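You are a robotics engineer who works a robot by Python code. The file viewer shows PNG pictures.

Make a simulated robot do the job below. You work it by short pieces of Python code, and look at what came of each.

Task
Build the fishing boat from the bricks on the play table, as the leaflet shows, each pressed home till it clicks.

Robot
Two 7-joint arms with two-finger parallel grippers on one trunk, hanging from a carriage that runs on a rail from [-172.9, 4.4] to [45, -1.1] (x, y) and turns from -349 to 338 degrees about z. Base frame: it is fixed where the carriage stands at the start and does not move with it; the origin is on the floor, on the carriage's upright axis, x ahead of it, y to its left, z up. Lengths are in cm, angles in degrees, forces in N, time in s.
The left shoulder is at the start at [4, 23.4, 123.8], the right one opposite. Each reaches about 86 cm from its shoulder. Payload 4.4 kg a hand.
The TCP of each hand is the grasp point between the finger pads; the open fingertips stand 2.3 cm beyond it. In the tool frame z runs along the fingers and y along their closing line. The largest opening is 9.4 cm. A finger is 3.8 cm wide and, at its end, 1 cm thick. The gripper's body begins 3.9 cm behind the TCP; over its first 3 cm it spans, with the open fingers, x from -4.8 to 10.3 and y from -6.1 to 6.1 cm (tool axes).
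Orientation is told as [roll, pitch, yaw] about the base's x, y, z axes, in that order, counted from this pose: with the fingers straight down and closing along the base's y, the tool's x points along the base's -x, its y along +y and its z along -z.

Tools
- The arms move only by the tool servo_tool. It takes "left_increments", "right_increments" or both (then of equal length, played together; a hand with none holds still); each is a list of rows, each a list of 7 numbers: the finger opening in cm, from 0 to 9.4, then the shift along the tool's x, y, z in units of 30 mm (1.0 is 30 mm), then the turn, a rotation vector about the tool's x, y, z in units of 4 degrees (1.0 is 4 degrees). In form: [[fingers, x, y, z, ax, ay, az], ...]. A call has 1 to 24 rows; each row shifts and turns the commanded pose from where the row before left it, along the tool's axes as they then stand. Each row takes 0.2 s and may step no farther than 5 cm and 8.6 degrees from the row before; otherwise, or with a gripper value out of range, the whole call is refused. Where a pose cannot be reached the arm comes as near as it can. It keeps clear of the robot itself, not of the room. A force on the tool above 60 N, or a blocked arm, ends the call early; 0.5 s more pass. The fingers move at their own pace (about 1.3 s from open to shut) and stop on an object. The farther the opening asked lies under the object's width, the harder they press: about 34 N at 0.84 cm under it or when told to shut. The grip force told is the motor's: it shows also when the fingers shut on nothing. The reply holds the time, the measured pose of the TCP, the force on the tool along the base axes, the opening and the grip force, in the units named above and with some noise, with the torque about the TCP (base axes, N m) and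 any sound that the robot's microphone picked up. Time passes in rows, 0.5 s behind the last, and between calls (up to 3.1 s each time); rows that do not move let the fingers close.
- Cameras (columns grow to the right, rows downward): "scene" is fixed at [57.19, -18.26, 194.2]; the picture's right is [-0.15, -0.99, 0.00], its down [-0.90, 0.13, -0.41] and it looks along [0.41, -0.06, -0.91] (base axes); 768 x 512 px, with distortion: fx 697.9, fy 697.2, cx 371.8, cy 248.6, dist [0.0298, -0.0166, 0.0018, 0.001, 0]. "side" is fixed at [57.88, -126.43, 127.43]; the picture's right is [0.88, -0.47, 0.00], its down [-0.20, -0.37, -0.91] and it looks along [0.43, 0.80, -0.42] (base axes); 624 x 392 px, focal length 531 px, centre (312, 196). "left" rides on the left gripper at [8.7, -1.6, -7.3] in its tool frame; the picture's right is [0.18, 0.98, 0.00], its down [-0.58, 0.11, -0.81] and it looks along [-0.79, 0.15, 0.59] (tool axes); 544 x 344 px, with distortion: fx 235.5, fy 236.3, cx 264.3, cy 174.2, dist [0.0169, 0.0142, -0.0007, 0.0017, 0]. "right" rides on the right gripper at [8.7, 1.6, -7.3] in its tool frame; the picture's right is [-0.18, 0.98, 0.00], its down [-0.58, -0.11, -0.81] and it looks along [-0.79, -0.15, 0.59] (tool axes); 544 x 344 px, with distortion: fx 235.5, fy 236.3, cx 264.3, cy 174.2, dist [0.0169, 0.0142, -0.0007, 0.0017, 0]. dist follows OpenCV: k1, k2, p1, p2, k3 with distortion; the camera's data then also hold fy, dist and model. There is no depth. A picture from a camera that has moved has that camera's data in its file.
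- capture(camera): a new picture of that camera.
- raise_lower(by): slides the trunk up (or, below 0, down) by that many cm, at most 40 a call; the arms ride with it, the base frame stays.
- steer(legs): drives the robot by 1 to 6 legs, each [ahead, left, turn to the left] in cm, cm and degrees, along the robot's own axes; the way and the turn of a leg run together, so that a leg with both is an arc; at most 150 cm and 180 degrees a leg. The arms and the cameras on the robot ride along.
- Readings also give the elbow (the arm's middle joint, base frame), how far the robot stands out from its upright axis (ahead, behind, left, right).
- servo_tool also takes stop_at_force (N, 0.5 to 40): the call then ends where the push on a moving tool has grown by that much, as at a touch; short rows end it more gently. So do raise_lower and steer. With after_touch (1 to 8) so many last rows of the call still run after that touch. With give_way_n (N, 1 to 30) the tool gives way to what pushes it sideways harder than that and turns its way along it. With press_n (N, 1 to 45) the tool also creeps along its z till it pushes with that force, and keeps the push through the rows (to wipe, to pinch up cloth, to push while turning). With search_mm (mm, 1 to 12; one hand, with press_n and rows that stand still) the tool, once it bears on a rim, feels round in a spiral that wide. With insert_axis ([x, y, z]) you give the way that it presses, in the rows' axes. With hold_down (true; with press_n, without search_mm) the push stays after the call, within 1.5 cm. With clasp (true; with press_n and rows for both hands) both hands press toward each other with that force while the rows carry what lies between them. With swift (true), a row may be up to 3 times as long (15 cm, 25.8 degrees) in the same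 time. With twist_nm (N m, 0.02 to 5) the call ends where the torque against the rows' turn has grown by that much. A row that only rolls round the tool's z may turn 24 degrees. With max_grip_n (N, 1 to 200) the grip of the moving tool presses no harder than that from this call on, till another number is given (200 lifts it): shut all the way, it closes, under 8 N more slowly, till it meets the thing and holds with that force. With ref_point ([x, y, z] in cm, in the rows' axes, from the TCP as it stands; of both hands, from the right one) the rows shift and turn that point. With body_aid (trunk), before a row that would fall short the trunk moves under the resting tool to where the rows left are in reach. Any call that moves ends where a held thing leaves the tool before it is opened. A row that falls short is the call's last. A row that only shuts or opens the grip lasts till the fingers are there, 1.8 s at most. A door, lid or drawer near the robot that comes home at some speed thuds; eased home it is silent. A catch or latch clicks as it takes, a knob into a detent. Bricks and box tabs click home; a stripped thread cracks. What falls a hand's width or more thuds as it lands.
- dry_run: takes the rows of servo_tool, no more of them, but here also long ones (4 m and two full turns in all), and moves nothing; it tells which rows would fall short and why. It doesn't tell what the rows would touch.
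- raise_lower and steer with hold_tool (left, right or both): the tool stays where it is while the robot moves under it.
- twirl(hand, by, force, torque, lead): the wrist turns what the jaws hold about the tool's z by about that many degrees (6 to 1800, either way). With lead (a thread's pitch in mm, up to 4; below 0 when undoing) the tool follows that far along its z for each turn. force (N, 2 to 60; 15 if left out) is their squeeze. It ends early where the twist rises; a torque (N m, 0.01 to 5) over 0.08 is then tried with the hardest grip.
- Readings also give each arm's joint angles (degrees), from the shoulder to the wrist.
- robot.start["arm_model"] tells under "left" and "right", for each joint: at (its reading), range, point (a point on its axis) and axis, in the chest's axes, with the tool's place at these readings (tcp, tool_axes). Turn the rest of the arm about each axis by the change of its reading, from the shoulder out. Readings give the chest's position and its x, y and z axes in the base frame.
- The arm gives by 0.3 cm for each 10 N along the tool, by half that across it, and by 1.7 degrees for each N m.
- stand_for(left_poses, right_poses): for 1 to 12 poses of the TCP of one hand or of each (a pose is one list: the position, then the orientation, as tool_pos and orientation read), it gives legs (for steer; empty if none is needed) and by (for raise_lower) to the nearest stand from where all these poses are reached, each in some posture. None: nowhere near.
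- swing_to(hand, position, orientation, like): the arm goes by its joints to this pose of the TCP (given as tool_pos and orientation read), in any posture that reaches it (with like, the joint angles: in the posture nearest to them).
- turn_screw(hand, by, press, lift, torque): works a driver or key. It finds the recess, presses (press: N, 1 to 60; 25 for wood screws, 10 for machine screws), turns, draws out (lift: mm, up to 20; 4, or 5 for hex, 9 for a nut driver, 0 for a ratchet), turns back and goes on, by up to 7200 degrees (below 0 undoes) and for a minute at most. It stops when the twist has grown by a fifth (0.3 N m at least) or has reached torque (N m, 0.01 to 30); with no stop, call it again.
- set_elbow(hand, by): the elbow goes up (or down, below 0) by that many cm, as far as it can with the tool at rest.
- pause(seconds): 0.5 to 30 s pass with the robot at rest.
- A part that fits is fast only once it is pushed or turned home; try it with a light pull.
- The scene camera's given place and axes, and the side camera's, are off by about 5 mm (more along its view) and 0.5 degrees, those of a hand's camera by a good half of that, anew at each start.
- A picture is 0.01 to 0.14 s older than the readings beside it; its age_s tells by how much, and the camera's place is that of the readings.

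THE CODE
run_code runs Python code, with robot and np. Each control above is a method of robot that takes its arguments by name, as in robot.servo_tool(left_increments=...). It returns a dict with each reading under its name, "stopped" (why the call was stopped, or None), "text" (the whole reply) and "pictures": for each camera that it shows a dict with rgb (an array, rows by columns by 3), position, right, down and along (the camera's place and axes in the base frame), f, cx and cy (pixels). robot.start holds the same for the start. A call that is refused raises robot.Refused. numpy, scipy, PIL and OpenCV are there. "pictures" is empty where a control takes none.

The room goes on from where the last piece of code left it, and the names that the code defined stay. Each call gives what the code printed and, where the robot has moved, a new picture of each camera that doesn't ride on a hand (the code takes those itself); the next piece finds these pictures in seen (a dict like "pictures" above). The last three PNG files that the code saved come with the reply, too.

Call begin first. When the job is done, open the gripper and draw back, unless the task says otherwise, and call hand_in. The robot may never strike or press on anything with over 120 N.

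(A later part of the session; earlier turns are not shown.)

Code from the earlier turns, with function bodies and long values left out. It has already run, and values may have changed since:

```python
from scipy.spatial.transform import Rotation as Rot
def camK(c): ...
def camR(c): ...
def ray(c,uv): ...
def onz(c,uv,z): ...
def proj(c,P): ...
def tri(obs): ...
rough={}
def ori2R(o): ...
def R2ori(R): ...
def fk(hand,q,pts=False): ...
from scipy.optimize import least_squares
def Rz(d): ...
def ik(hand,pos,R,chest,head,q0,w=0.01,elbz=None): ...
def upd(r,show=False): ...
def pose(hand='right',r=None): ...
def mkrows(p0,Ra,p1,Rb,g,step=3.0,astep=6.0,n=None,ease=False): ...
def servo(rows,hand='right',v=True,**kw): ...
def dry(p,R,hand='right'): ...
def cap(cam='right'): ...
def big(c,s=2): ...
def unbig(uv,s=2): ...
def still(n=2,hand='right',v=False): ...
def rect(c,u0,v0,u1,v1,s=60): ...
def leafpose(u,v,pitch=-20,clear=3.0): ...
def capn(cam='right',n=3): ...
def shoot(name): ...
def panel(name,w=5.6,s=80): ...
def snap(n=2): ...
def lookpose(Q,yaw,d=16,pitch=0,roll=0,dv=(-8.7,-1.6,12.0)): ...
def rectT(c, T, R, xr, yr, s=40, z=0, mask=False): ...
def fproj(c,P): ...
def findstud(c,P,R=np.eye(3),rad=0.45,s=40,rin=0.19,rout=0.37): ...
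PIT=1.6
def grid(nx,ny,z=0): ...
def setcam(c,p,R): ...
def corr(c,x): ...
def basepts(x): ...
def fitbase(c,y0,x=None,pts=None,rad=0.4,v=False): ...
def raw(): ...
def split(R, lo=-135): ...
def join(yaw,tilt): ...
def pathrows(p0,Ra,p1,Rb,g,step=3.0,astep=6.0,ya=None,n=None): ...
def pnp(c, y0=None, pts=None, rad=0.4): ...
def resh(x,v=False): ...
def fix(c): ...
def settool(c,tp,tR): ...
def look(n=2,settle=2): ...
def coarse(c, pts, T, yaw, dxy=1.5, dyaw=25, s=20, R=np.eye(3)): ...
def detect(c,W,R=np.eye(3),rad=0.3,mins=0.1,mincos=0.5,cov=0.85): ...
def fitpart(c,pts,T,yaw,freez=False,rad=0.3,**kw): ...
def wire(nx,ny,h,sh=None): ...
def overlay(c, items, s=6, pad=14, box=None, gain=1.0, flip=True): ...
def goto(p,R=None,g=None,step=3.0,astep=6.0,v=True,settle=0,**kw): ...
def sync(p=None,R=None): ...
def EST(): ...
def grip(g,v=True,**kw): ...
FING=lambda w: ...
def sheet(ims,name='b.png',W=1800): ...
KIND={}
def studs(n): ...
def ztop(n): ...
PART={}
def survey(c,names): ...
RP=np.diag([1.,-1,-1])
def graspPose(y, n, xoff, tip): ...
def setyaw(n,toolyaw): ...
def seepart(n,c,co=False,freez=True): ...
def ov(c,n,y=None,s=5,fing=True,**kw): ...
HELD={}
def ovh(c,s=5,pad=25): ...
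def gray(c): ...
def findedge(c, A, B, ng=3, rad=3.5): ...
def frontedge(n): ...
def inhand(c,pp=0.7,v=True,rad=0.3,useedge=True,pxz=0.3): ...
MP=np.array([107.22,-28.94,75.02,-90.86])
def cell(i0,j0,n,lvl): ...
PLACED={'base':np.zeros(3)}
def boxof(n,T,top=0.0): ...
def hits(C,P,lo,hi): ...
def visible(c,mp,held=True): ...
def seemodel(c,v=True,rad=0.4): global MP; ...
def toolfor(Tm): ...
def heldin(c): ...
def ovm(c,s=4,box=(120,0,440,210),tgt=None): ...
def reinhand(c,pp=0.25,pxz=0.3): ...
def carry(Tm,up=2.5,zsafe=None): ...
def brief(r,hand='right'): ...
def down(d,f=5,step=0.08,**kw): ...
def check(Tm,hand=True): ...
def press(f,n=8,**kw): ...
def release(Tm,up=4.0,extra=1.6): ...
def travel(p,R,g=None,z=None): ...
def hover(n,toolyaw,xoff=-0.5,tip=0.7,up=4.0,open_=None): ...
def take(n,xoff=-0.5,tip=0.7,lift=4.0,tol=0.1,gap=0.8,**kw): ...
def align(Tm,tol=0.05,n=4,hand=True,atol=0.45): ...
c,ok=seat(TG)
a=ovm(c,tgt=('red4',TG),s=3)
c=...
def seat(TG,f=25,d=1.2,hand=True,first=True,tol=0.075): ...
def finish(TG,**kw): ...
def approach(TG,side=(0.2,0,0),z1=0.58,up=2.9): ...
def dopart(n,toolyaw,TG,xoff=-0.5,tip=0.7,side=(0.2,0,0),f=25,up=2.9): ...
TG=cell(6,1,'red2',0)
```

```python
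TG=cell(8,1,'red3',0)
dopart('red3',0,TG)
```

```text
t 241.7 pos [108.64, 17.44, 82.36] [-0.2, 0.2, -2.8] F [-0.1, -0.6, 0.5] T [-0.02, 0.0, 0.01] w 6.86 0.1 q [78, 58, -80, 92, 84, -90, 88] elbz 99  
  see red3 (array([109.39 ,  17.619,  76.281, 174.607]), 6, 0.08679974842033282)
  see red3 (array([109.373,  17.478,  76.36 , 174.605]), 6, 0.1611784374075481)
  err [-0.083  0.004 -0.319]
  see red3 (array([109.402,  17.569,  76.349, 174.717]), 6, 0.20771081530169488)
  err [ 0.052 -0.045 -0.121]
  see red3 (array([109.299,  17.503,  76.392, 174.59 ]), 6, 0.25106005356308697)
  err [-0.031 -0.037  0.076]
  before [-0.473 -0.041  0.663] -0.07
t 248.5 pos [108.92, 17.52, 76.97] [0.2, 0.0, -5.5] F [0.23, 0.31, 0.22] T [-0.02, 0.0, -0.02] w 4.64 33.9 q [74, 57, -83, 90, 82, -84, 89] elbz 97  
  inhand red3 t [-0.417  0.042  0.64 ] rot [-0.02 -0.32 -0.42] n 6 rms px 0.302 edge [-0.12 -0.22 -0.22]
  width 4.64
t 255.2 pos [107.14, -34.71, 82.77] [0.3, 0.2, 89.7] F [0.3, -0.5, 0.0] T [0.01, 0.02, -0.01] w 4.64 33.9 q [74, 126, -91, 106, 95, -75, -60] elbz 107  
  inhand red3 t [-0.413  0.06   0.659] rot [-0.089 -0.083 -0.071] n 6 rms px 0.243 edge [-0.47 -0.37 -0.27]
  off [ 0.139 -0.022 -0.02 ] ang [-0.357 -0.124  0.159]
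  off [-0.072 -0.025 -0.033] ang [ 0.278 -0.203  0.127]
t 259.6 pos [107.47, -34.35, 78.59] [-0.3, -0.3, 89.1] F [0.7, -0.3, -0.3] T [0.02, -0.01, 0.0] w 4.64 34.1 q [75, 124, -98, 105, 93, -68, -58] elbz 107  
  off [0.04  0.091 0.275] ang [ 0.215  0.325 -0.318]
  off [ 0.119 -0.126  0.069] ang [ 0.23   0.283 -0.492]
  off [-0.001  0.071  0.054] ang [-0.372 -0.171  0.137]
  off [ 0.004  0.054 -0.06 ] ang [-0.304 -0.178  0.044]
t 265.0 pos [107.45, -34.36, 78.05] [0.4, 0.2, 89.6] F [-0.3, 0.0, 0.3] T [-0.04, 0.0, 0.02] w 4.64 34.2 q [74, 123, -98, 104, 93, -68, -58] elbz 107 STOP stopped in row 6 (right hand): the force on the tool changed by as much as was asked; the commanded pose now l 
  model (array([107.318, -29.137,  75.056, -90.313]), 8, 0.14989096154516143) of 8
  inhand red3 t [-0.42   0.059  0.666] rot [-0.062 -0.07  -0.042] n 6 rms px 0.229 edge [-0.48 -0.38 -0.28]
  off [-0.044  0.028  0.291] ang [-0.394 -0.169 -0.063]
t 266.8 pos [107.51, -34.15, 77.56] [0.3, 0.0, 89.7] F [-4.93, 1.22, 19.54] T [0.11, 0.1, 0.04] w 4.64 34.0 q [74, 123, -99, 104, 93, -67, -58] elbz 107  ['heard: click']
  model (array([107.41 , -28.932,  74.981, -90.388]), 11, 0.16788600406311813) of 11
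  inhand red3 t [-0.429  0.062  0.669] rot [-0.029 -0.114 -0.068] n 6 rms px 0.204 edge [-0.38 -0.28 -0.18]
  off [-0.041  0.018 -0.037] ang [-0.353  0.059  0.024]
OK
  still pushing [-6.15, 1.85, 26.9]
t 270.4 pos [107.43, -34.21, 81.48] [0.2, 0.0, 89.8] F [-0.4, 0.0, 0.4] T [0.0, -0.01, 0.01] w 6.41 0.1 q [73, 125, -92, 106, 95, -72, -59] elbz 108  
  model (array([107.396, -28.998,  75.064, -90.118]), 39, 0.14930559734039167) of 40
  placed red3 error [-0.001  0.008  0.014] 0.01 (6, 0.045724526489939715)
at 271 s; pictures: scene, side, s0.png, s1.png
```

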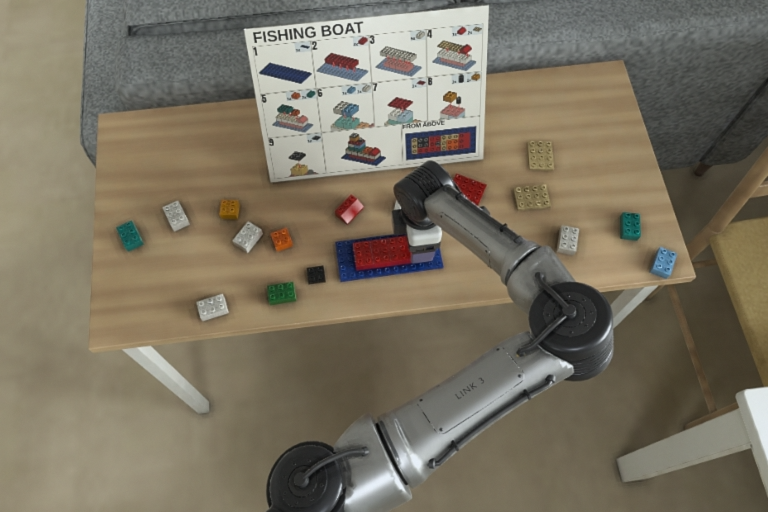

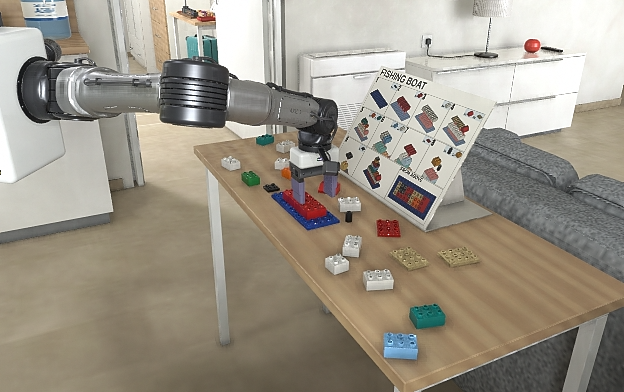

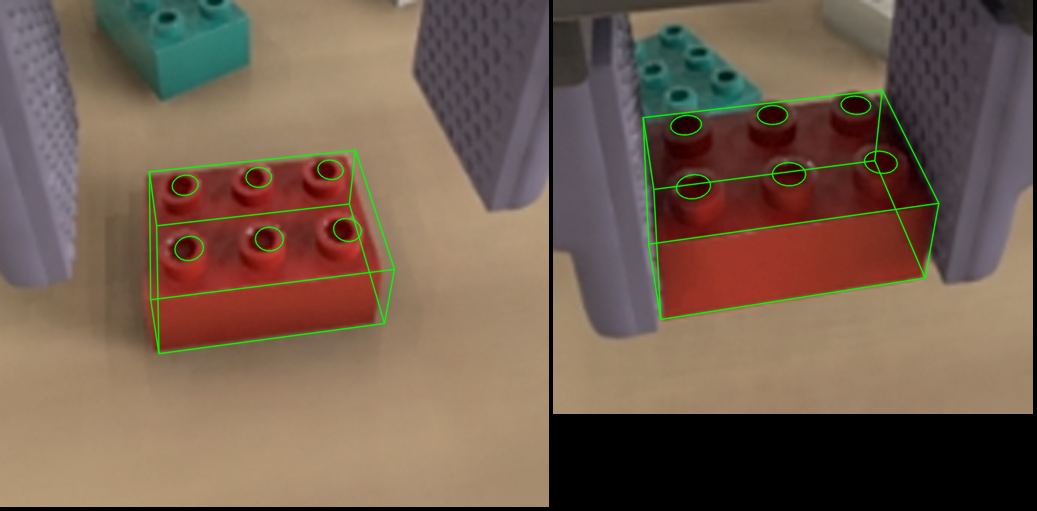

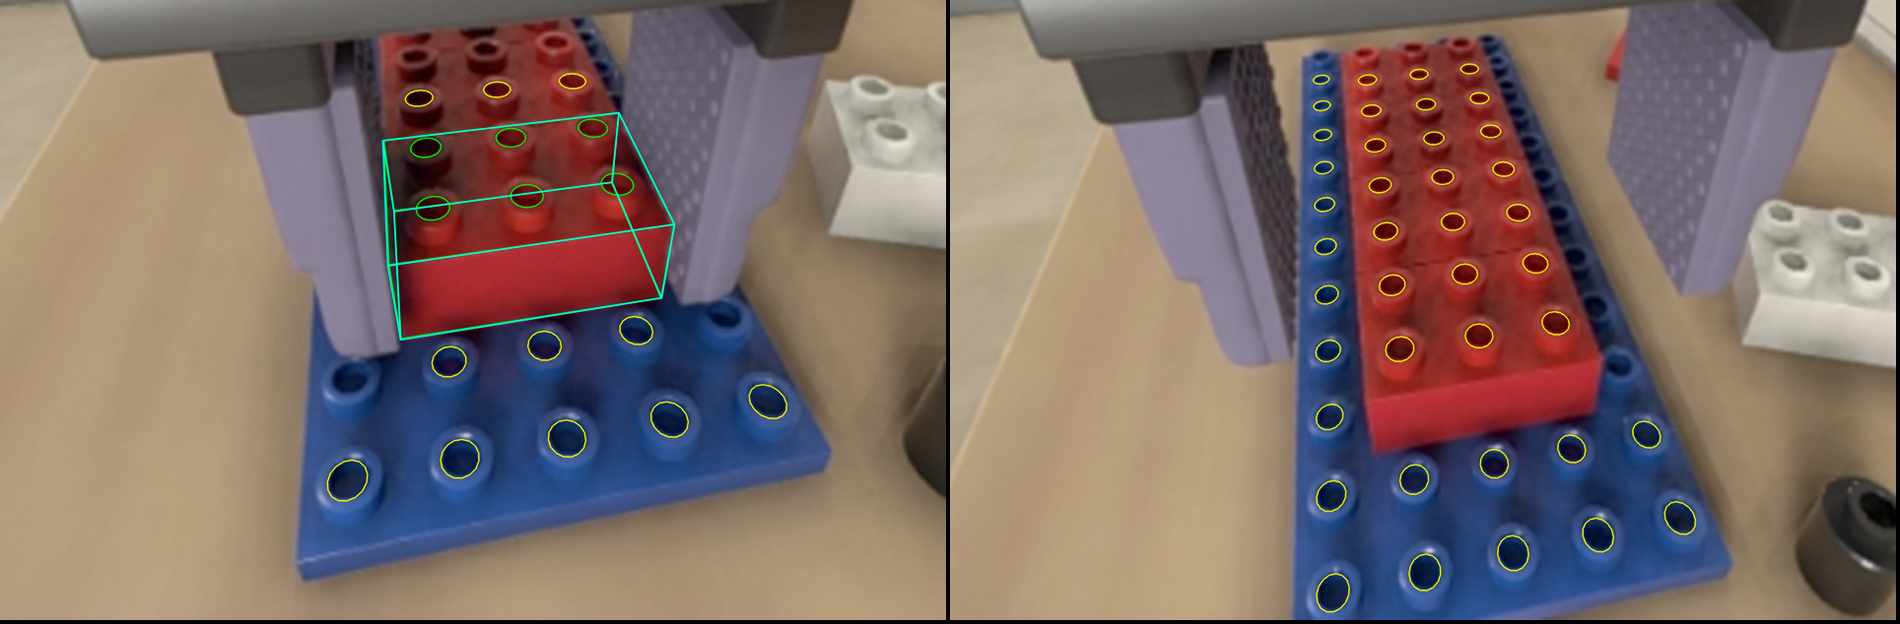

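```python
TG=cell(1,1,'white3',1.92)
dopart('white3',0,TG,xoff=-0.7,side=(0,0,0),f=20,up=2.0)
```

```text
t 274.8 pos [101.11, 3.8, 82.41] [-0.3, 0.0, 10.2] F [0.2, -0.1, 0.1] T [0.02, -0.01, 0.0] w 6.82 0.2 q [71, 80, -76, 122, 85, -88, 82] elbz 100  
  see white3 (array([101.909,   3.872,  76.249, 190.162]), 6, 0.04392622711200868)
  see white3 (array([101.876,   3.951,  76.262, 190.808]), 6, 0.25492299293182946)
  err [-0.217  0.102 -0.448]
  see white3 (array([101.933,   3.848,  76.214, 191.376]), 5, 0.251780605409527)
  err [ 0.112  0.018 -0.013]
  see white3 (array([101.93 ,   4.029,  76.279, 191.259]), 5, 0.24288984328694332)
  err [ 0.079  0.028 -0.012]
  before [-0.781  0.01   0.754] 0.13
t 281.5 pos [101.13, 3.9, 76.98] [0.0, -0.1, 11.5] F [-0.34, 0.05, 0.2] T [0.01, -0.03, -0.02] w 4.66 33.8 q [65, 79, -78, 120, 79, -81, 81] elbz 99  
  inhand white3 t [-0.676  0.031  0.673] rot [-0.103 -0.016 -0.153] n 6 rms px 0.426 edge [-0.17 -0.47 -0.77]
  width 4.66
t 287.3 pos [107.5, -23.23, 82.46] [0.1, 0.1, 90.0] F [-0.4, -0.1, 0.3] T [0.01, 0.02, -0.05] w 4.66 34.3 q [71, 116, -86, 114, 92, -75, -41] elbz 107  
  inhand white3 t [-0.691  0.065  0.715] rot [-0.695  0.007  0.572] n 6 rms px 0.322 edge [-0.43 -0.31 -0.2 ]
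  off [-0.123 -0.062 -0.074] ang [-0.121 -0.292 -0.139]
  off [-0.024 -0.084  0.027] ang [-0.135 -0.327 -0.061]
t 290.8 pos [107.6, -23.4, 80.35] [0.0, -0.4, 89.8] F [0.0, -0.8, -0.3] T [0.0, 0.0, -0.02] w 4.66 34.4 q [70, 115, -89, 113, 91, -71, -41] elbz 107  
  off [-0.018  0.029  0.093] ang [-0.061  0.205 -0.028]
t 293.7 pos [107.52, -23.24, 79.93] [0.0, -0.4, 89.8] F [0.2, 0.9, 0.8] T [0.0, 0.02, -0.03] w 4.66 34.2 q [70, 115, -90, 113, 91, -70, -41] elbz 107 STOP stopped in row 9 (right hand): the force on the tool changed by as much as was asked; the commanded pose now l 
  model (array([107.337, -29.068,  75.102, -90.846]), 10, 0.116742786115615) of 35
  inhand white3 t [-0.698  0.061  0.72 ] rot [-0.671  0.072  0.452] n 6 rms px 0.262 edge [-0.41 -0.31 -0.22]
  off [-0.078  0.02   0.188] ang [-0.061  0.156  0.627]
t 295.4 pos [107.57, -23.31, 79.54] [-0.1, -0.4, 89.8] F [-3.88, 0.13, 16.01] T [-0.03, 0.11, -0.03] w 4.66 33.8 q [70, 115, -90, 113, 91, -70, -41] elbz 107  ['heard: click']
  model (array([107.399, -28.995,  75.119, -90.752]), 11, 0.11403041031601503) of 35
  inhand white3 t [-0.71   0.061  0.729] rot [-0.669  0.06   0.478] n 6 rms px 0.254 edge [-0.39 -0.29 -0.19]
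  off [-0.087  0.024 -0.117] ang [-0.003  0.202  0.539]
OK
  still pushing [-4.11, 0.34, 18.12]
t 299.0 pos [107.35, -23.27, 83.15] [0.1, -0.4, 89.9] F [-0.3, 0.4, -0.6] T [-0.02, 0.03, -0.02] w 6.34 0.0 q [70, 117, -84, 114, 93, -75, -41] elbz 107  
  !! off command [-0.2   0.02 -0.41] [0.4   0.099 0.101]
  model (array([107.323, -28.928,  75.025, -90.782]), 16, 0.12969456989622896) of 44
  placed white3 error [ 0.     0.005 -0.009] 0.01 (6, 0.033485360750689)
at 300 s; pictures: scene, side, s0.png, s1.png
```

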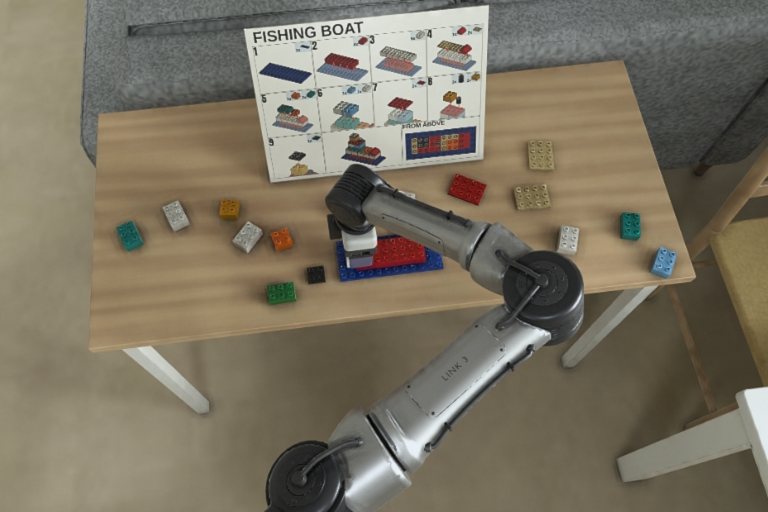

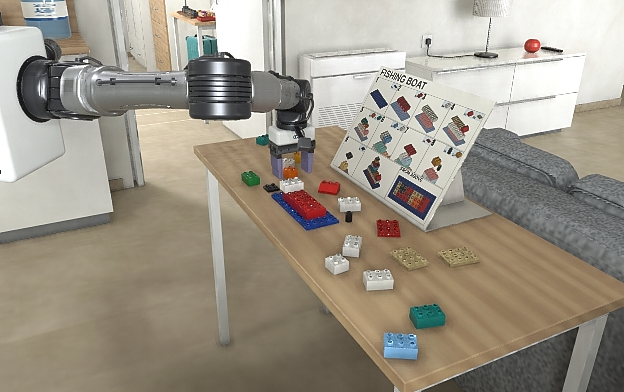

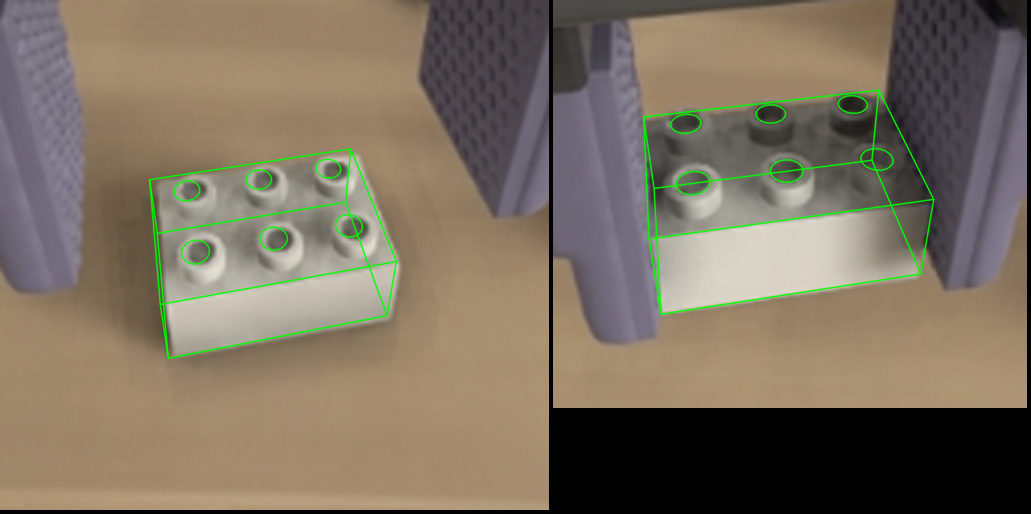

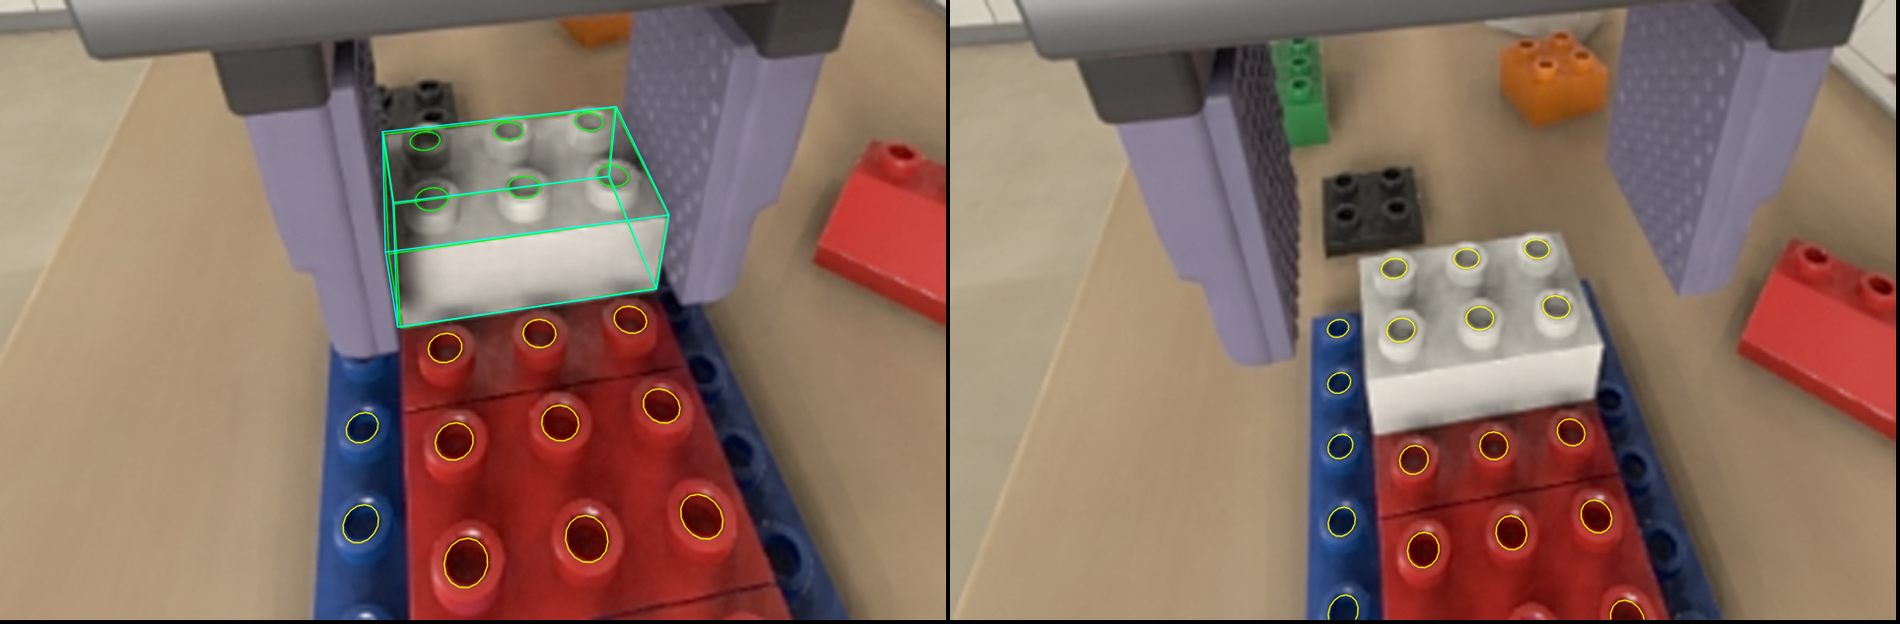

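```python
def inhand(c,pp=0.25,v=True,rad=0.3,useedge=True,pxz=0.3):
    n=HELD['n']; t=HELD['t']; rv0=np.degrees(Rot.from_matrix(HELD['R']@RP).as_rotvec())
    ct=settool(c,np.zeros(3),np.eye(3)); pts=studs(n); y=np.r_[t,rv0]; A,B=frontedge(n); z0=HELD.get('z0')
    def mk(y): return y[:3],Rot.from_rotvec(np.radians(y[3:])).as_matrix()@RP
    for it in range(2):
        T,R=mk(y); o=detect(ct,pts@R.T+T,R,rad=rad if it==0 else 0.2,mins=0.04,mincos=0.4,cov=0.75)
        E=[e for e in findedge(ct,R@A+T,R@B+T) if e[3]>5] if useedge and n!='blackround' else []
        if len(o)<min(2,len(pts)): print('  inhand: few studs',len(o)); return None
        def r2(y):
            T,R=mk(y)
            re=[(fproj(ct,R@(A+e[0]*(B-A))+T)[0]-e[1])@e[2]/0.3 for e in E]
            return np.r_[(fproj(ct,pts[[q[0] for q in o]]@R.T+T)-np.array([q[1] for q in o])).ravel()/0.3,re,y[3]/0.2,(y[4]-rv0[1])/pp,y[5]/0.3,(y[1]-0.03)/0.05,(y[[0,2]]-t[[0,2]])/pxz,0 if z0 is None else (y[2]-z0)/0.02]
        s=least_squares(r2,y,loss='soft_l1',f_scale=2.5); y=s.x
    if v: print('  inhand',n,'t',y[:3],'rot',y[3:],'n',len(o),'rms px',round(float(0.3*np.sqrt(np.mean(s.fun[:2*len(o)]**2))),2),'edge',np.round(s.fun[2*len(o):2*len(o)+len(E)]*0.3,1))
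    return mk(y)
def take(n,xoff=-0.5,tip=0.7,lift=4.0,tol=0.1,gap=0.8,**kw):
    p,R=graspPose(PART[n],n,xoff,tip); w=KIND[n][1]*PIT; yaw=PART[n][3]; PART[n][2]=ztop(n)
    goto(p+[0,0,0.3],R,step=1.5,v=False)
    for i in range(4):
        c=look(); sync(c['TP'],c['TR']); y=PART[n]
        f=fitpart(c,studs(n),np.r_[y[:2],ztop(n)+0.03],yaw,mins=0.05,cov=0.75,mincos=0.45)
        if f: PART[n]=np.r_[f[0][:2],ztop(n),yaw]
        p,R=graspPose(PART[n],n,xoff,tip); e=p-c['TP']; ea=np.degrees(Rot.from_matrix(R@c['TR'].T).as_rotvec()); print('  err',e,ea,f[1:] if f else None)
        if (np.abs(e).max()<tol and i>0) or i==3: break
        goto(p,R if np.abs(ea).max()>0.35 else c['TR'],g=w+gap,v=False)
    Rrel=c['TR'].T@Rz(PART[n][3]); pitch=Rot.from_matrix(Rrel@RP).as_rotvec()[1]
    HELD.update(n=n,t=c['TR'].T@(PART[n][:3]-c['TP']),R=Rot.from_rotvec([0,pitch,0]).as_matrix()@RP)
    r=grip(0,**kw)
    HELD['z0']=(c['TP'][2]+r['right_tool_pos'][2])/2-ztop(n)-0.06; print('  before',HELD['t'],round(np.degrees(pitch),2),'z0',round(HELD['z0'],3))
    p0,Ra=EST(); goto(p0+[0,0,lift],Ra,step=1.0,v=False)
    c2=look(); sync(c2['TP'],c2['TR']); reinhand(c2); print('  width',c2['w'])
    return c,c2
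def dopart(n,toolyaw,TG,xoff=-0.5,tip=0.7,side=(0.2,0,0),f=25,up=2.9):
    c=hover(n,toolyaw,xoff,tip); a=ov(c,n,pad=40,s=3)
    c1,c2=take(n,xoff,tip); sheet([a,ovh(c2,3,30)],'s0.png')
    if abs(c2['w']-(KIND[n][1]*PIT-0.15))>0.15: print('BAD GRIP'); return False
    c=approach(TG,side,up=up)
    if c is None:
        c=check(TG); sheet([ovm(c,tgt=(n,TG),s=3)],'s1.png'); return False
    return finish(TG,f=f)
TG=cell(3,1,'white1',1.92)
dopart('white1',100,TG)
```

```text
t 303.2 pos [121.76, 9.31, 84.2] [0.0, 0.3, 109.8] F [0.0, -0.3, -0.1] T [-0.02, 0.01, -0.01] w 6.75 0.0 q [77, 61, -73, 71, 82, -93, -50] elbz 99  
  see white1 (array([121.165,   9.62 ,  76.266, 289.774]), 6, 0.10317197417036043)
  err [ 0.067 -0.081 -0.522] [ 0.247  0.05  -0.014] (6, 0.1982282406040357)
  err [-0.052 -0.096  0.056] [ 0.268  0.073 -0.023] (6, 0.3307455783237907)
t 309.3 pos [121.44, 9.21, 77.07] [0.0, 0.3, 109.8] F [-0.3, 0.0, 0.09] T [0.03, -0.04, 0.02] w 4.65 33.5 q [70, 61, -74, 70, 81, -86, -50] elbz 96  
  before [-0.43   0.081  0.682] -0.28 z0 0.667
  inhand white1 t [-0.443  0.057  0.67 ] rot [-0.144 -0.314  0.23 ] n 6 rms px 0.54 edge [-0.5 -0.3 -0.2]
  width 4.65
t 314.9 pos [107.48, -26.17, 84.4] [0.4, 0.3, 89.3] F [-0.2, -0.2, 0.2] T [0.0, 0.01, -0.05] w 4.65 34.1 q [67, 119, -83, 112, 96, -74, -46] elbz 110  
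  inhand white1 t [-0.426  0.067  0.677] rot [-0.059 -0.445  0.122] n 6 rms px 0.44 edge [-0.2 -0.1 -0. ]
  off [-0.173  0.035  0.091] ang [-0.427 -0.038 -0.128]
  off [ 0.02  -0.051  0.021] ang [ 0.097 -0.051 -0.056]
t 319.3 pos [107.32, -26.61, 80.23] [-0.2, 0.3, 89.2] F [-0.2, 0.2, -0.3] T [0.0, 0.0, -0.02] w 4.65 34.0 q [66, 118, -88, 112, 93, -68, -45] elbz 109  
  off [ 0.253 -0.123  0.081] ang [ 0.086 -0.125 -0.151]
  off [-0.04   0.002 -0.027] ang [ 0.031 -0.073  0.008]
t 322.6 pos [107.4, -26.31, 79.84] [-0.2, 0.3, 89.2] F [0.4, -0.1, 0.4] T [-0.04, -0.02, 0.05] w 4.65 34.3 q [66, 118, -88, 112, 93, -68, -45] elbz 109 STOP stopped in row 7 (right hand): the force on the tool changed by as much as was asked; the commanded pose now l 
  model (array([107.357, -29.065,  75.006, -90.89 ]), 13, 0.16924550365679805) of 33
  inhand white1 t [-0.427  0.065  0.677] rot [-0.052 -0.43   0.095] n 6 rms px 0.43 edge [-0.3 -0.1 -0. ]
  off [0.055 0.058 0.347] ang [ 0.072 -0.065  0.075]
t 324.3 pos [107.65, -26.36, 79.43] [-0.1, 0.2, 89.2] F [-5.31, 0.82, 19.01] T [0.05, 0.16, 0.03] w 4.65 34.0 q [66, 117, -89, 112, 93, -67, -45] elbz 109  ['heard: click']
  model (array([107.474, -29.047,  74.99 , -90.782]), 13, 0.1658077884937549) of 33
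  inhand white1 t [-0.432  0.065  0.678] rot [-0.068 -0.469  0.125] n 6 rms px 0.41 edge [-0.2 -0.1  0. ]
  off [-0.054  0.011 -0.083] ang [ 0.039  0.09  -0.046]
OK
  still pushing [-7.17, 1.38, 24.81]
t 328.2 pos [107.59, -26.38, 83.22] [-0.2, -0.3, 89.7] F [0.7, 0.7, 0.8] T [0.01, 0.03, -0.02] w 6.47 0.1 q [65, 120, -83, 112, 96, -72, -46] elbz 110  
  !! off command [ 0.11 -0.17 -0.41] [ 0.298 -0.203  0.499]
  model (array([107.337, -29.035,  75.014, -90.786]), 24, 0.14510029426971197) of 47
  placed white1 error [ 0.007 -0.002  0.012] 0.08 (6, 0.08573076175066571)
at 329 s; pictures: scene, side, s0.png, s1.png
```

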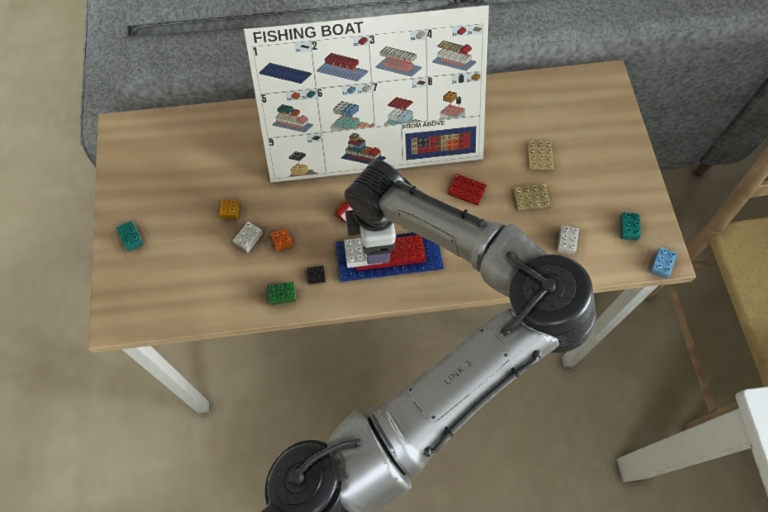

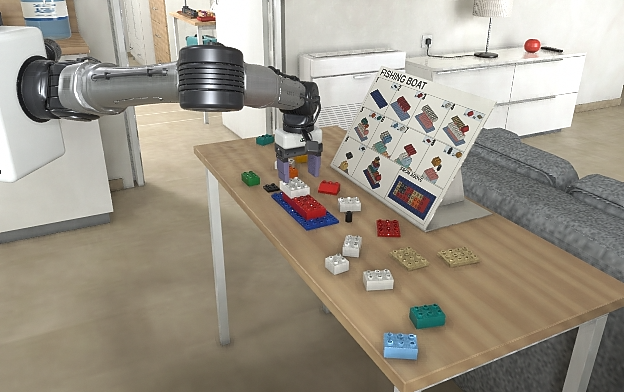

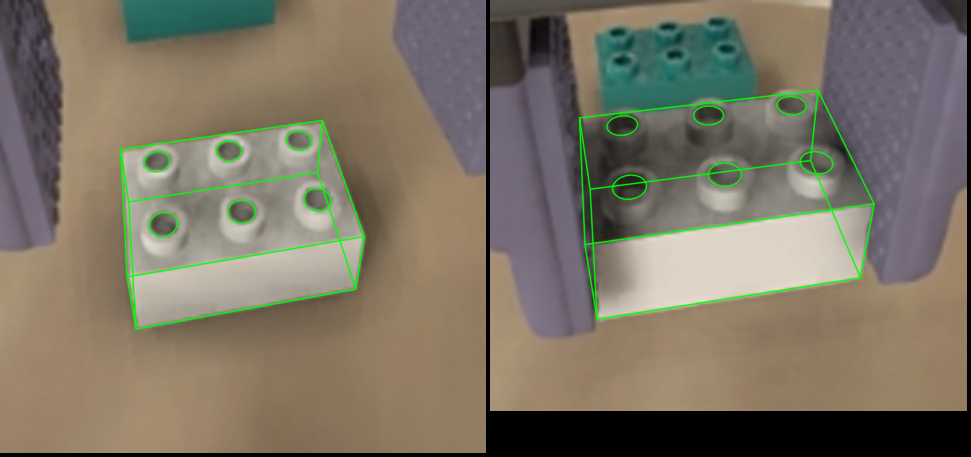

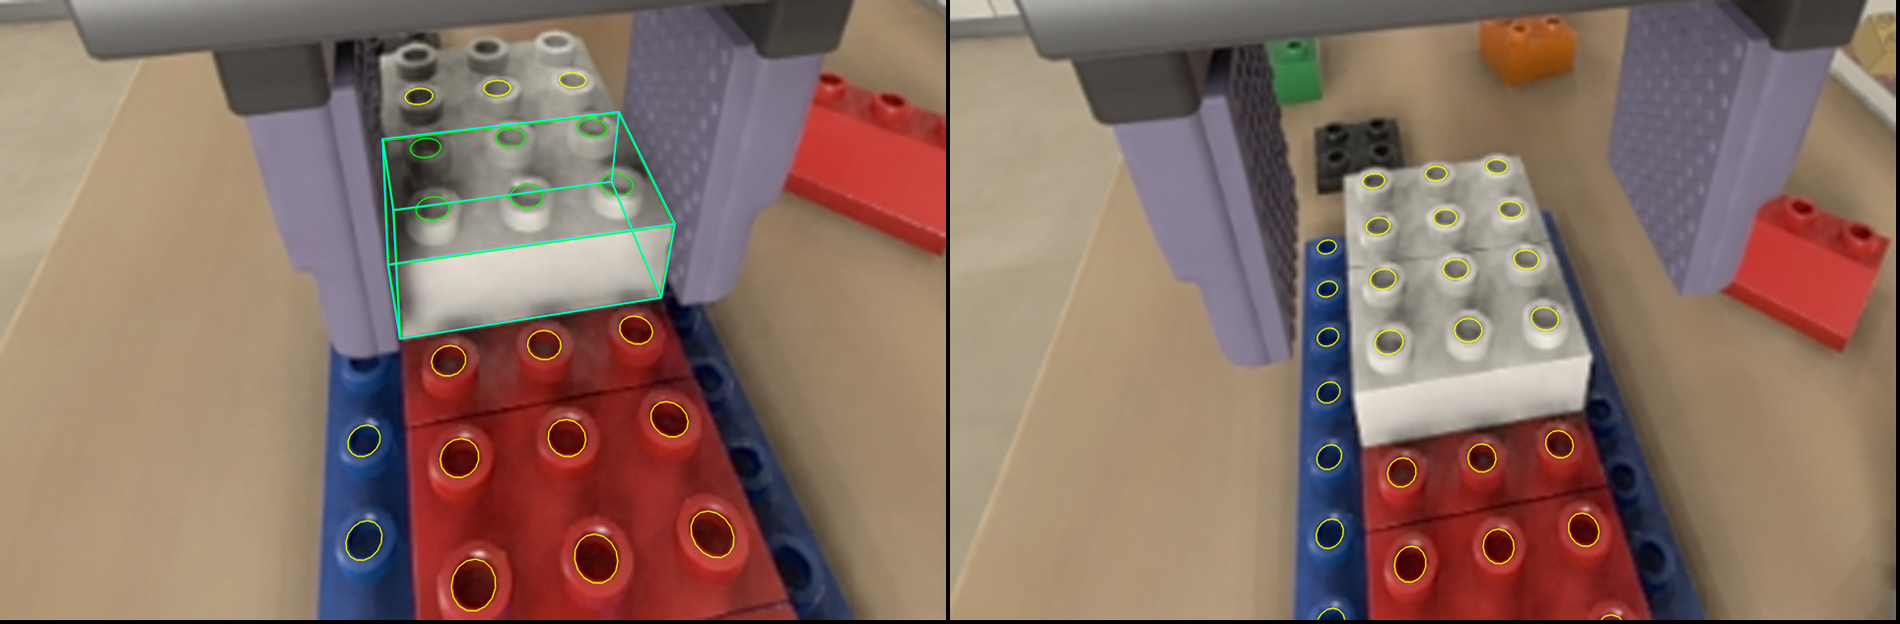

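```python
PART['green']=np.array([102.5,-8.5,76.3,0.])
for n,yw in [('slope',-135),('blackround',0),('tan1',-8),('tan2',-93),('white5',55),('white6',75),('white22',5),('teal2',83),('blue',65)]:
    PART[n]=np.r_[rough[n][:2]+[-1.8,0.2],ztop(n),yw]
def rectpts(c,ax,a,b,k=14):
    t=np.linspace(-1,1,k); ay=np.array([-ax[1],ax[0]])
    return np.vstack([c+np.outer(t,ax*a)+ay*b,c+np.outer(t,ax*a)-ay*b,c+np.outer(t,ay*b)+ax*a,c+np.outer(t,ay*b)-ax*a])
def clearance(n,toolyaw,xoff=-0.5,open_=None):
    y=setyaw(n,toolyaw); p,R=graspPose(y,n,xoff,0.7); w=(KIND[n][1]*PIT+2.0 if open_ is None else open_)/2
    F=np.vstack([rectpts(p[:2]+s*R[:2,1]*(w+0.7),R[:2,0],1.9,0.7) for s in(-1,1)]); out={}
    items={m:v for m,v in PART.items() if m!=n and m not in PLACED}; items['base']=MP
    for m,v in items.items():
        q=(F-v[:2])@Rz(v[3])[:2,:2]; d=np.abs(q)-np.array(KIND[m][:2])*0.8
        dd=(np.linalg.norm(np.maximum(d,0),axis=1)+np.minimum(d.max(1),0)).min()
        if dd<3: out[m]=round(float(dd),2)
    print('clearance',n,round(split(R)[0]),out); return min(list(out.values())+[3])
TG=cell(5,1,'white2',1.92)
if clearance('white2',50)>0.6: dopart('white2',50,TG)
```

```text
clearance white2 49 {'orange': 1.25, 'yellow': 2.95}
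t 331.5 pos [114.36, -3.62, 84.8] [0.2, 0.3, 48.4] F [-1.1, 0.3, 0.8] T [0.02, 0.0, 0.0] w 6.84 0.1 q [65, 85, -65, 100, 88, -90, 16] elbz 101  
  !! off command [-0.139  0.119  0.446] [-0.092  0.349 -0.179]
  see white2 (array([114.724,  -3.496,  76.222, 228.425]), 6, 0.062389573488036025)
  err [-0.124 -0.235 -0.202] [-0.309  0.251 -0.069] (6, 0.13551621624563892)
  err [ 0.083  0.08  -0.091] [-0.313  0.307  0.417] (6, 0.11476430361703303)
t 337.6 pos [114.38, -3.99, 77.15] [0.0, -0.5, 48.1] F [0.2, -0.25, 0.23] T [-0.02, 0.03, 0.01] w 4.63 34.4 q [57, 84, -69, 99, 85, -78, 17] elbz 100  
  before [-0.608 -0.004  0.836] 0.44 z0 0.781
  inhand white2 t [-0.58   0.021  0.771] rot [-0.017  0.273 -0.111] n 6 rms px 0.21 edge [ 0.  -0.1 -0.1]
  width 4.63
t 342.5 pos [107.45, -30.07, 84.19] [0.1, -0.6, 89.4] F [-0.2, 0.0, -0.2] T [-0.03, -0.03, 0.04] w 4.63 34.0 q [66, 123, -84, 110, 98, -72, -53] elbz 110  
  inhand white2 t [-0.596  0.064  0.783] rot [-0.174  0.385  0.109] n 6 rms px 0.45 edge [-0.3 -0.2 -0.1]
  off [ 0.152  0.16  -0.335] ang [-0.059  0.029  0.221]
  off [-0.052 -0.013 -0.012] ang [-0.076 -0.023  0.11 ]
t 346.8 pos [107.34, -29.78, 80.56] [0.1, -0.5, 89.4] F [-0.3, 0.3, 0.0] T [0.02, 0.01, 0.0] w 4.63 33.6 q [66, 121, -89, 110, 96, -66, -52] elbz 109  
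  off [ 0.101 -0.111  0.273] ang [-0.056  0.035  0.183]
  off [ 0.101 -0.095  0.074] ang [-0.11   0.037  0.055]
  off [-0.028  0.064 -0.088] ang [-0.081  0.042  0.064]
  off [-0.026  0.055  0.054] ang [-0.114  0.003  0.142]
t 352.6 pos [107.49, -29.62, 79.96] [0.1, -0.5, 89.3] F [-0.3, 0.5, 0.4] T [0.03, 0.0, 0.01] w 4.63 34.2 q [65, 121, -90, 109, 96, -66, -51] elbz 109 STOP stopped in row 8 (right hand): the force on the tool changed by as much as was asked; the commanded pose now l 
  model (array([107.397, -28.984,  75.093, -90.578]), 10, 0.1831431606416255) of 22
  inhand white2 t [-0.597  0.065  0.785] rot [-0.155  0.409  0.119] n 6 rms px 0.41 edge [-0.4 -0.2 -0.1]
  off [-0.038  0.019  0.272] ang [-0.07   0.035 -0.128]
t 354.3 pos [107.58, -29.64, 79.63] [0.0, -0.5, 89.4] F [-5.71, 1.49, 19.26] T [0.06, 0.08, -0.05] w 4.63 33.9 q [65, 120, -91, 109, 96, -65, -51] elbz 109  ['heard: click']
  model (array([107.486, -29.007,  75.047, -90.565]), 13, 0.181845565572753) of 25
  inhand white2 t [-0.603  0.067  0.785] rot [-0.152  0.385  0.099] n 6 rms px 0.4 edge [-0.3 -0.2 -0.1]
  off [-0.039  0.016 -0.06 ] ang [-0.03   0.135 -0.083]
OK
  still pushing [-7.36, 1.71, 24.05]
t 357.9 pos [107.37, -29.6, 83.43] [0.0, -0.1, 89.4] F [-0.7, 0.4, -0.9] T [0.01, 0.02, -0.01] w 6.44 0.1 q [64, 123, -84, 110, 98, -70, -52] elbz 111  
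  model (array([107.366, -29.083,  75.01 , -90.566]), 32, 0.14013025345040583) of 47
  placed white2 error [0.023 0.002 0.028] 0.09 (6, 0.06009207799390509)
at 358 s; pictures: scene, side, s0.png, s1.png
```

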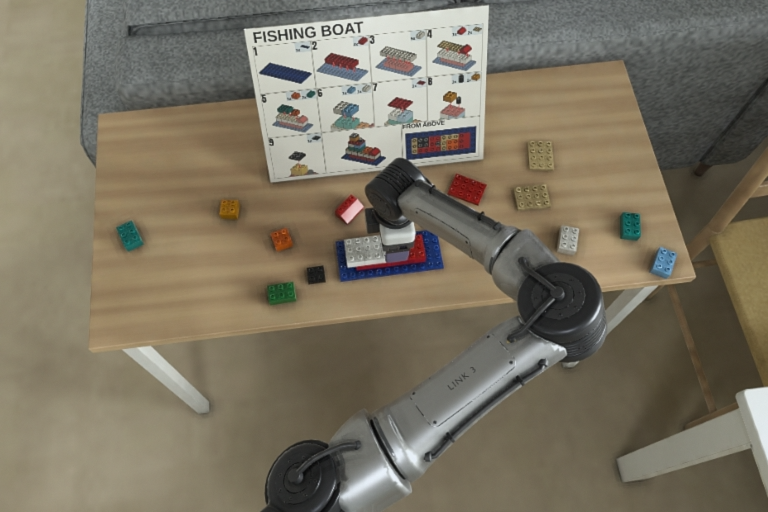

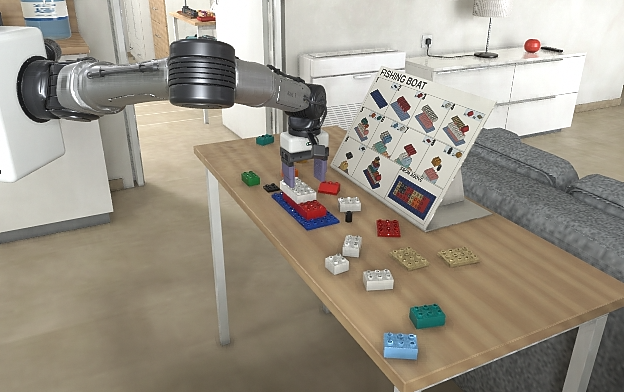

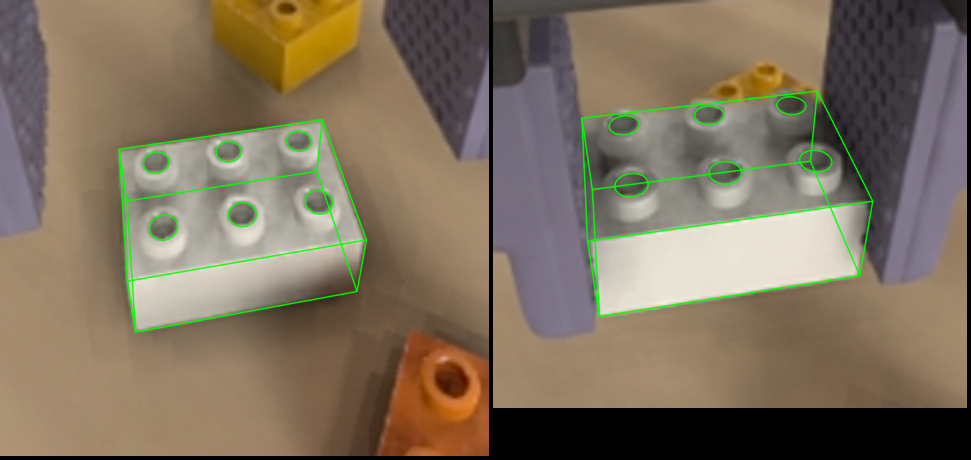

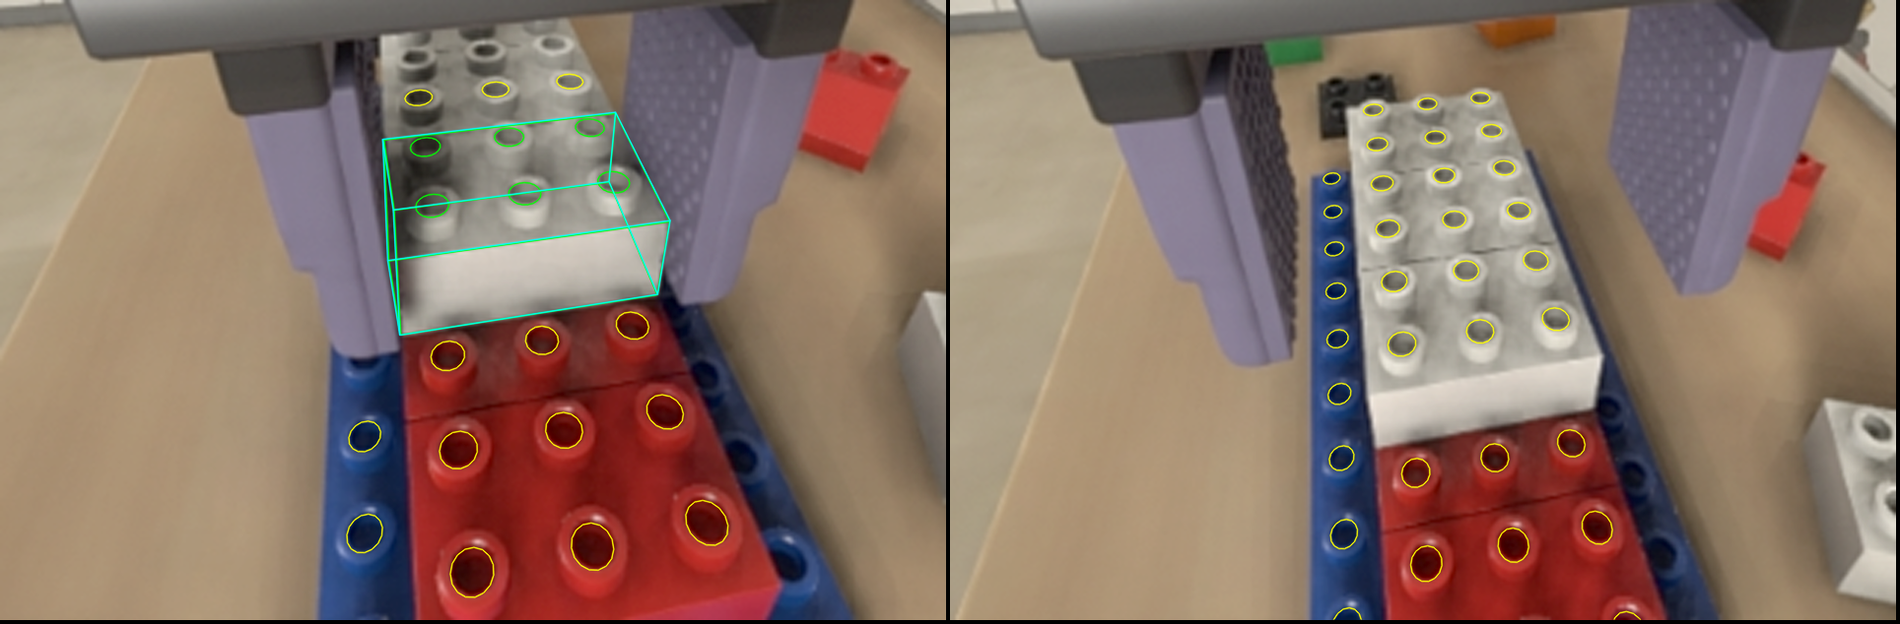

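```python
import inspect
ZBIAS=0.11
_take=take
def take(n,*a,**k):
    c,c2=_take(n,*a,**k); HELD['z0']-=ZBIAS-0.06; return c,c2
TG=cell(7,1,'white4',1.92)
if clearance('white4',70)>0.6: ok=dopart('white4',70,TG)
if ok:
    ims=[]
    for Q,yaw,pitch,names in [([107,-55,76],-30,0,['white5','white6','white22']),([117,-50,75],-20,-8,['tan2','redplate','blackround'])]:
        p,R=lookpose(Q,yaw,24,pitch,dv=(-8.7,-1.6,13)); d=dry(p,R); print(p,d)
        if 'every row' in d: goto(p,R); c=look(); ims+=survey(c,names)
    sheet(ims,'s2.png')
```

```text
clearance white4 69 {'base': 0.32}
at 358 s; pictures: none, as the robot has not moved
```

```python
def dopart(n,toolyaw,TG,xoff=-0.5,tip=0.7,side=(0.2,0,0),f=25,up=2.9,open_=None):
    if clearance(n,toolyaw,xoff,open_)<0.6: print('TOO TIGHT'); return False
    c=hover(n,toolyaw,xoff,tip,open_=open_); a=ov(c,n,pad=40,s=3)
    c1,c2=take(n,xoff,tip); sheet([a,ovh(c2,3,30)],'s0.png')
    if abs(c2['w']-(KIND[n][1]*PIT-0.15))>0.15: print('BAD GRIP'); return False
    c=approach(TG,side,up=up)
    if c is None:
        c=check(TG); sheet([ovm(c,tgt=(n,TG),s=3)],'s1.png'); return False
    return finish(TG,f=f)
ok=dopart('white4',70,TG,open_=5.9)
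if ok:
    ims=[]
    for Q,yaw,pitch,names in [([107,-55,76],-30,0,['white5','white6','white22']),([117,-50,75],-20,-8,['tan2','redplate','blackround'])]:
        p,R=lookpose(Q,yaw,24,pitch,dv=(-8.7,-1.6,13)); d=dry(p,R); print(p,d)
        if 'every row' in d: goto(p,R); c=look(); ims+=survey(c,names)
    sheet(ims,'s2.png')
```

```text
clearance white4 69 {'base': 0.74}
t 360.3 pos [116.89, -33.98, 84.43] [-0.1, 0.0, 69.4] F [0.2, -0.3, 1.0] T [0.0, 0.0, 0.04] w 5.92 0.0 q [64, 113, -81, 86, 101, -75, -46] elbz 108  
  see white4 (array([116.945, -33.409,  76.41 , 249.114]), 6, 0.05248007419174755)
  err [-0.051 -0.146 -0.414] [ 0.102  0.179 -0.36 ] (6, 0.057139883036772136)
  err [ 0.016  0.002 -0.022] [ 0.068 -0.339  0.227] (6, 0.19711607634297854)
t 366.6 pos [116.71, -33.86, 77.1] [0.3, 0.2, 68.9] F [0.0, 0.09, 0.17] T [-0.01, -0.02, 0.04] w 4.66 34.0 q [63, 109, -92, 84, 103, -65, -47] elbz 107  
  before [-0.51  -0.017  0.761] -0.18 z0 0.721
  inhand white4 t [-0.525  0.058  0.724] rot [-0.005 -0.427 -0.01 ] n 6 rms px 0.16 edge [0.1 0.1 0.2]
  width 4.66
t 370.6 pos [107.62, -33.12, 84.26] [-0.3, 0.4, 89.2] F [-0.1, 0.6, -0.2] T [0.01, 0.0, -0.01] w 4.66 33.6 q [65, 125, -86, 107, 99, -70, -57] elbz 111  
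  inhand white4 t [-0.509  0.08   0.696] rot [-0.152 -0.289  0.11 ] n 6 rms px 0.46 edge [-0.2 -0.1  0.1]
  off [ 0.064  0.108 -0.066] ang [ 0.347 -0.207 -0.28 ]
  off [-0.032 -0.031  0.031] ang [-0.171  0.367  0.23 ]
t 375.2 pos [107.37, -32.94, 80.31] [0.3, 0.2, 89.6] F [-0.4, 0.0, 0.0] T [0.05, 0.0, -0.01] w 4.66 34.0 q [65, 123, -91, 107, 97, -66, -57] elbz 110  
  off [ 0.193 -0.059  0.074] ang [-0.277 -0.162  0.175]
  off [ 0.01   0.06  -0.033] ang [-0.215 -0.076  0.207]
  off [0.115 0.05  0.068] ang [-0.198 -0.121  0.095]
  off [-0.021 -0.088  0.029] ang [-0.278 -0.075  0.348]
t 380.5 pos [107.33, -32.84, 79.97] [0.2, 0.2, 89.6] F [-0.2, 0.4, 0.2] T [-0.02, 0.0, -0.01] w 4.66 33.9 q [65, 123, -91, 107, 97, -65, -57] elbz 110 STOP stopped in row 6 (right hand): the force on the tool changed by as much as was asked; the commanded pose now l 
  model (array([107.348, -29.025,  75.074, -90.462]), 10, 0.13713613211394204) of 14
  inhand white4 t [-0.512  0.079  0.698] rot [-0.125 -0.263  0.115] n 6 rms px 0.42 edge [-0.2 -0.1  0.1]
  off [ 0.05  -0.05   0.384] ang [-0.239 -0.04   0.132]
t 382.2 pos [107.4, -32.88, 79.59] [0.2, 0.1, 89.6] F [-4.12, 1.35, 18.93] T [0.06, 0.19, -0.01] w 4.66 33.9 q [65, 123, -92, 107, 97, -64, -56] elbz 109  ['heard: click']
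  model (array([107.37 , -29.094,  75.089, -90.536]), 13, 0.17745599713135488) of 17
  inhand white4 t [-0.522  0.079  0.703] rot [-0.128 -0.331  0.137] n 6 rms px 0.43 edge [-0.1 -0.   0.1]
  off [-0.002  0.002 -0.02 ] ang [-0.253  0.114  0.093]
OK
  still pushing [-5.56, 1.55, 23.33]
t 386.4 pos [107.54, -32.97, 83.25] [-0.3, 0.3, 89.6] F [0.9, -0.7, 0.4] T [0.0, 0.03, -0.01] w 6.41 0.0 q [64, 125, -86, 108, 99, -69, -57] elbz 111  
  model (array([107.276, -29.033,  75.061, -90.5  ]), 34, 0.129435180031686) of 41
  placed white4 error [0.013 0.002 0.014] -0.01 (6, 0.06876699856941666)
[103.456 -51.981  88.542] every row is in reach
t 391.7 pos [103.36, -52.03, 88.65] [0.0, -0.1, -30.0] F [0.2, 0.1, 0.3] T [0.01, -0.01, 0.0] w 6.41 0.1 q [57, 138, -92, 88, 117, -67, 25] elbz 116  
white5 0.94 (array([107.51 , -49.957,  76.3  , -39.552]), 6, 0.05148307366317428)
white6 0.68 (array([105.202, -62.276,  76.3  ,  68.129]), 4, 0.10026535859714548)
white22 0.97 (array([101.451, -54.331,  76.3  , -87.242]), 4, 0.019972465615659806)
[111.387 -47.061  86.783] every row is in reach
t 393.5 pos [111.29, -47.15, 86.93] [-0.1, -8.0, -20.0] F [-0.7, 0.1, -0.2] T [-0.02, -0.03, 0.01] w 6.41 0.0 q [55, 129, -87, 87, 110, -60, 26] elbz 114  
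tan2 0.65 (array([115.398, -58.053,  75.02 ,  87.317]), 9, 0.603314582965085)
redplate 0.88 (array([118.972, -46.091,  75.02 ,  58.159]), 11, 0.11313606054777163)
blackround 0.08 None
at 394 s; pictures: scene, side, s0.png, s1.png, s2.png
```

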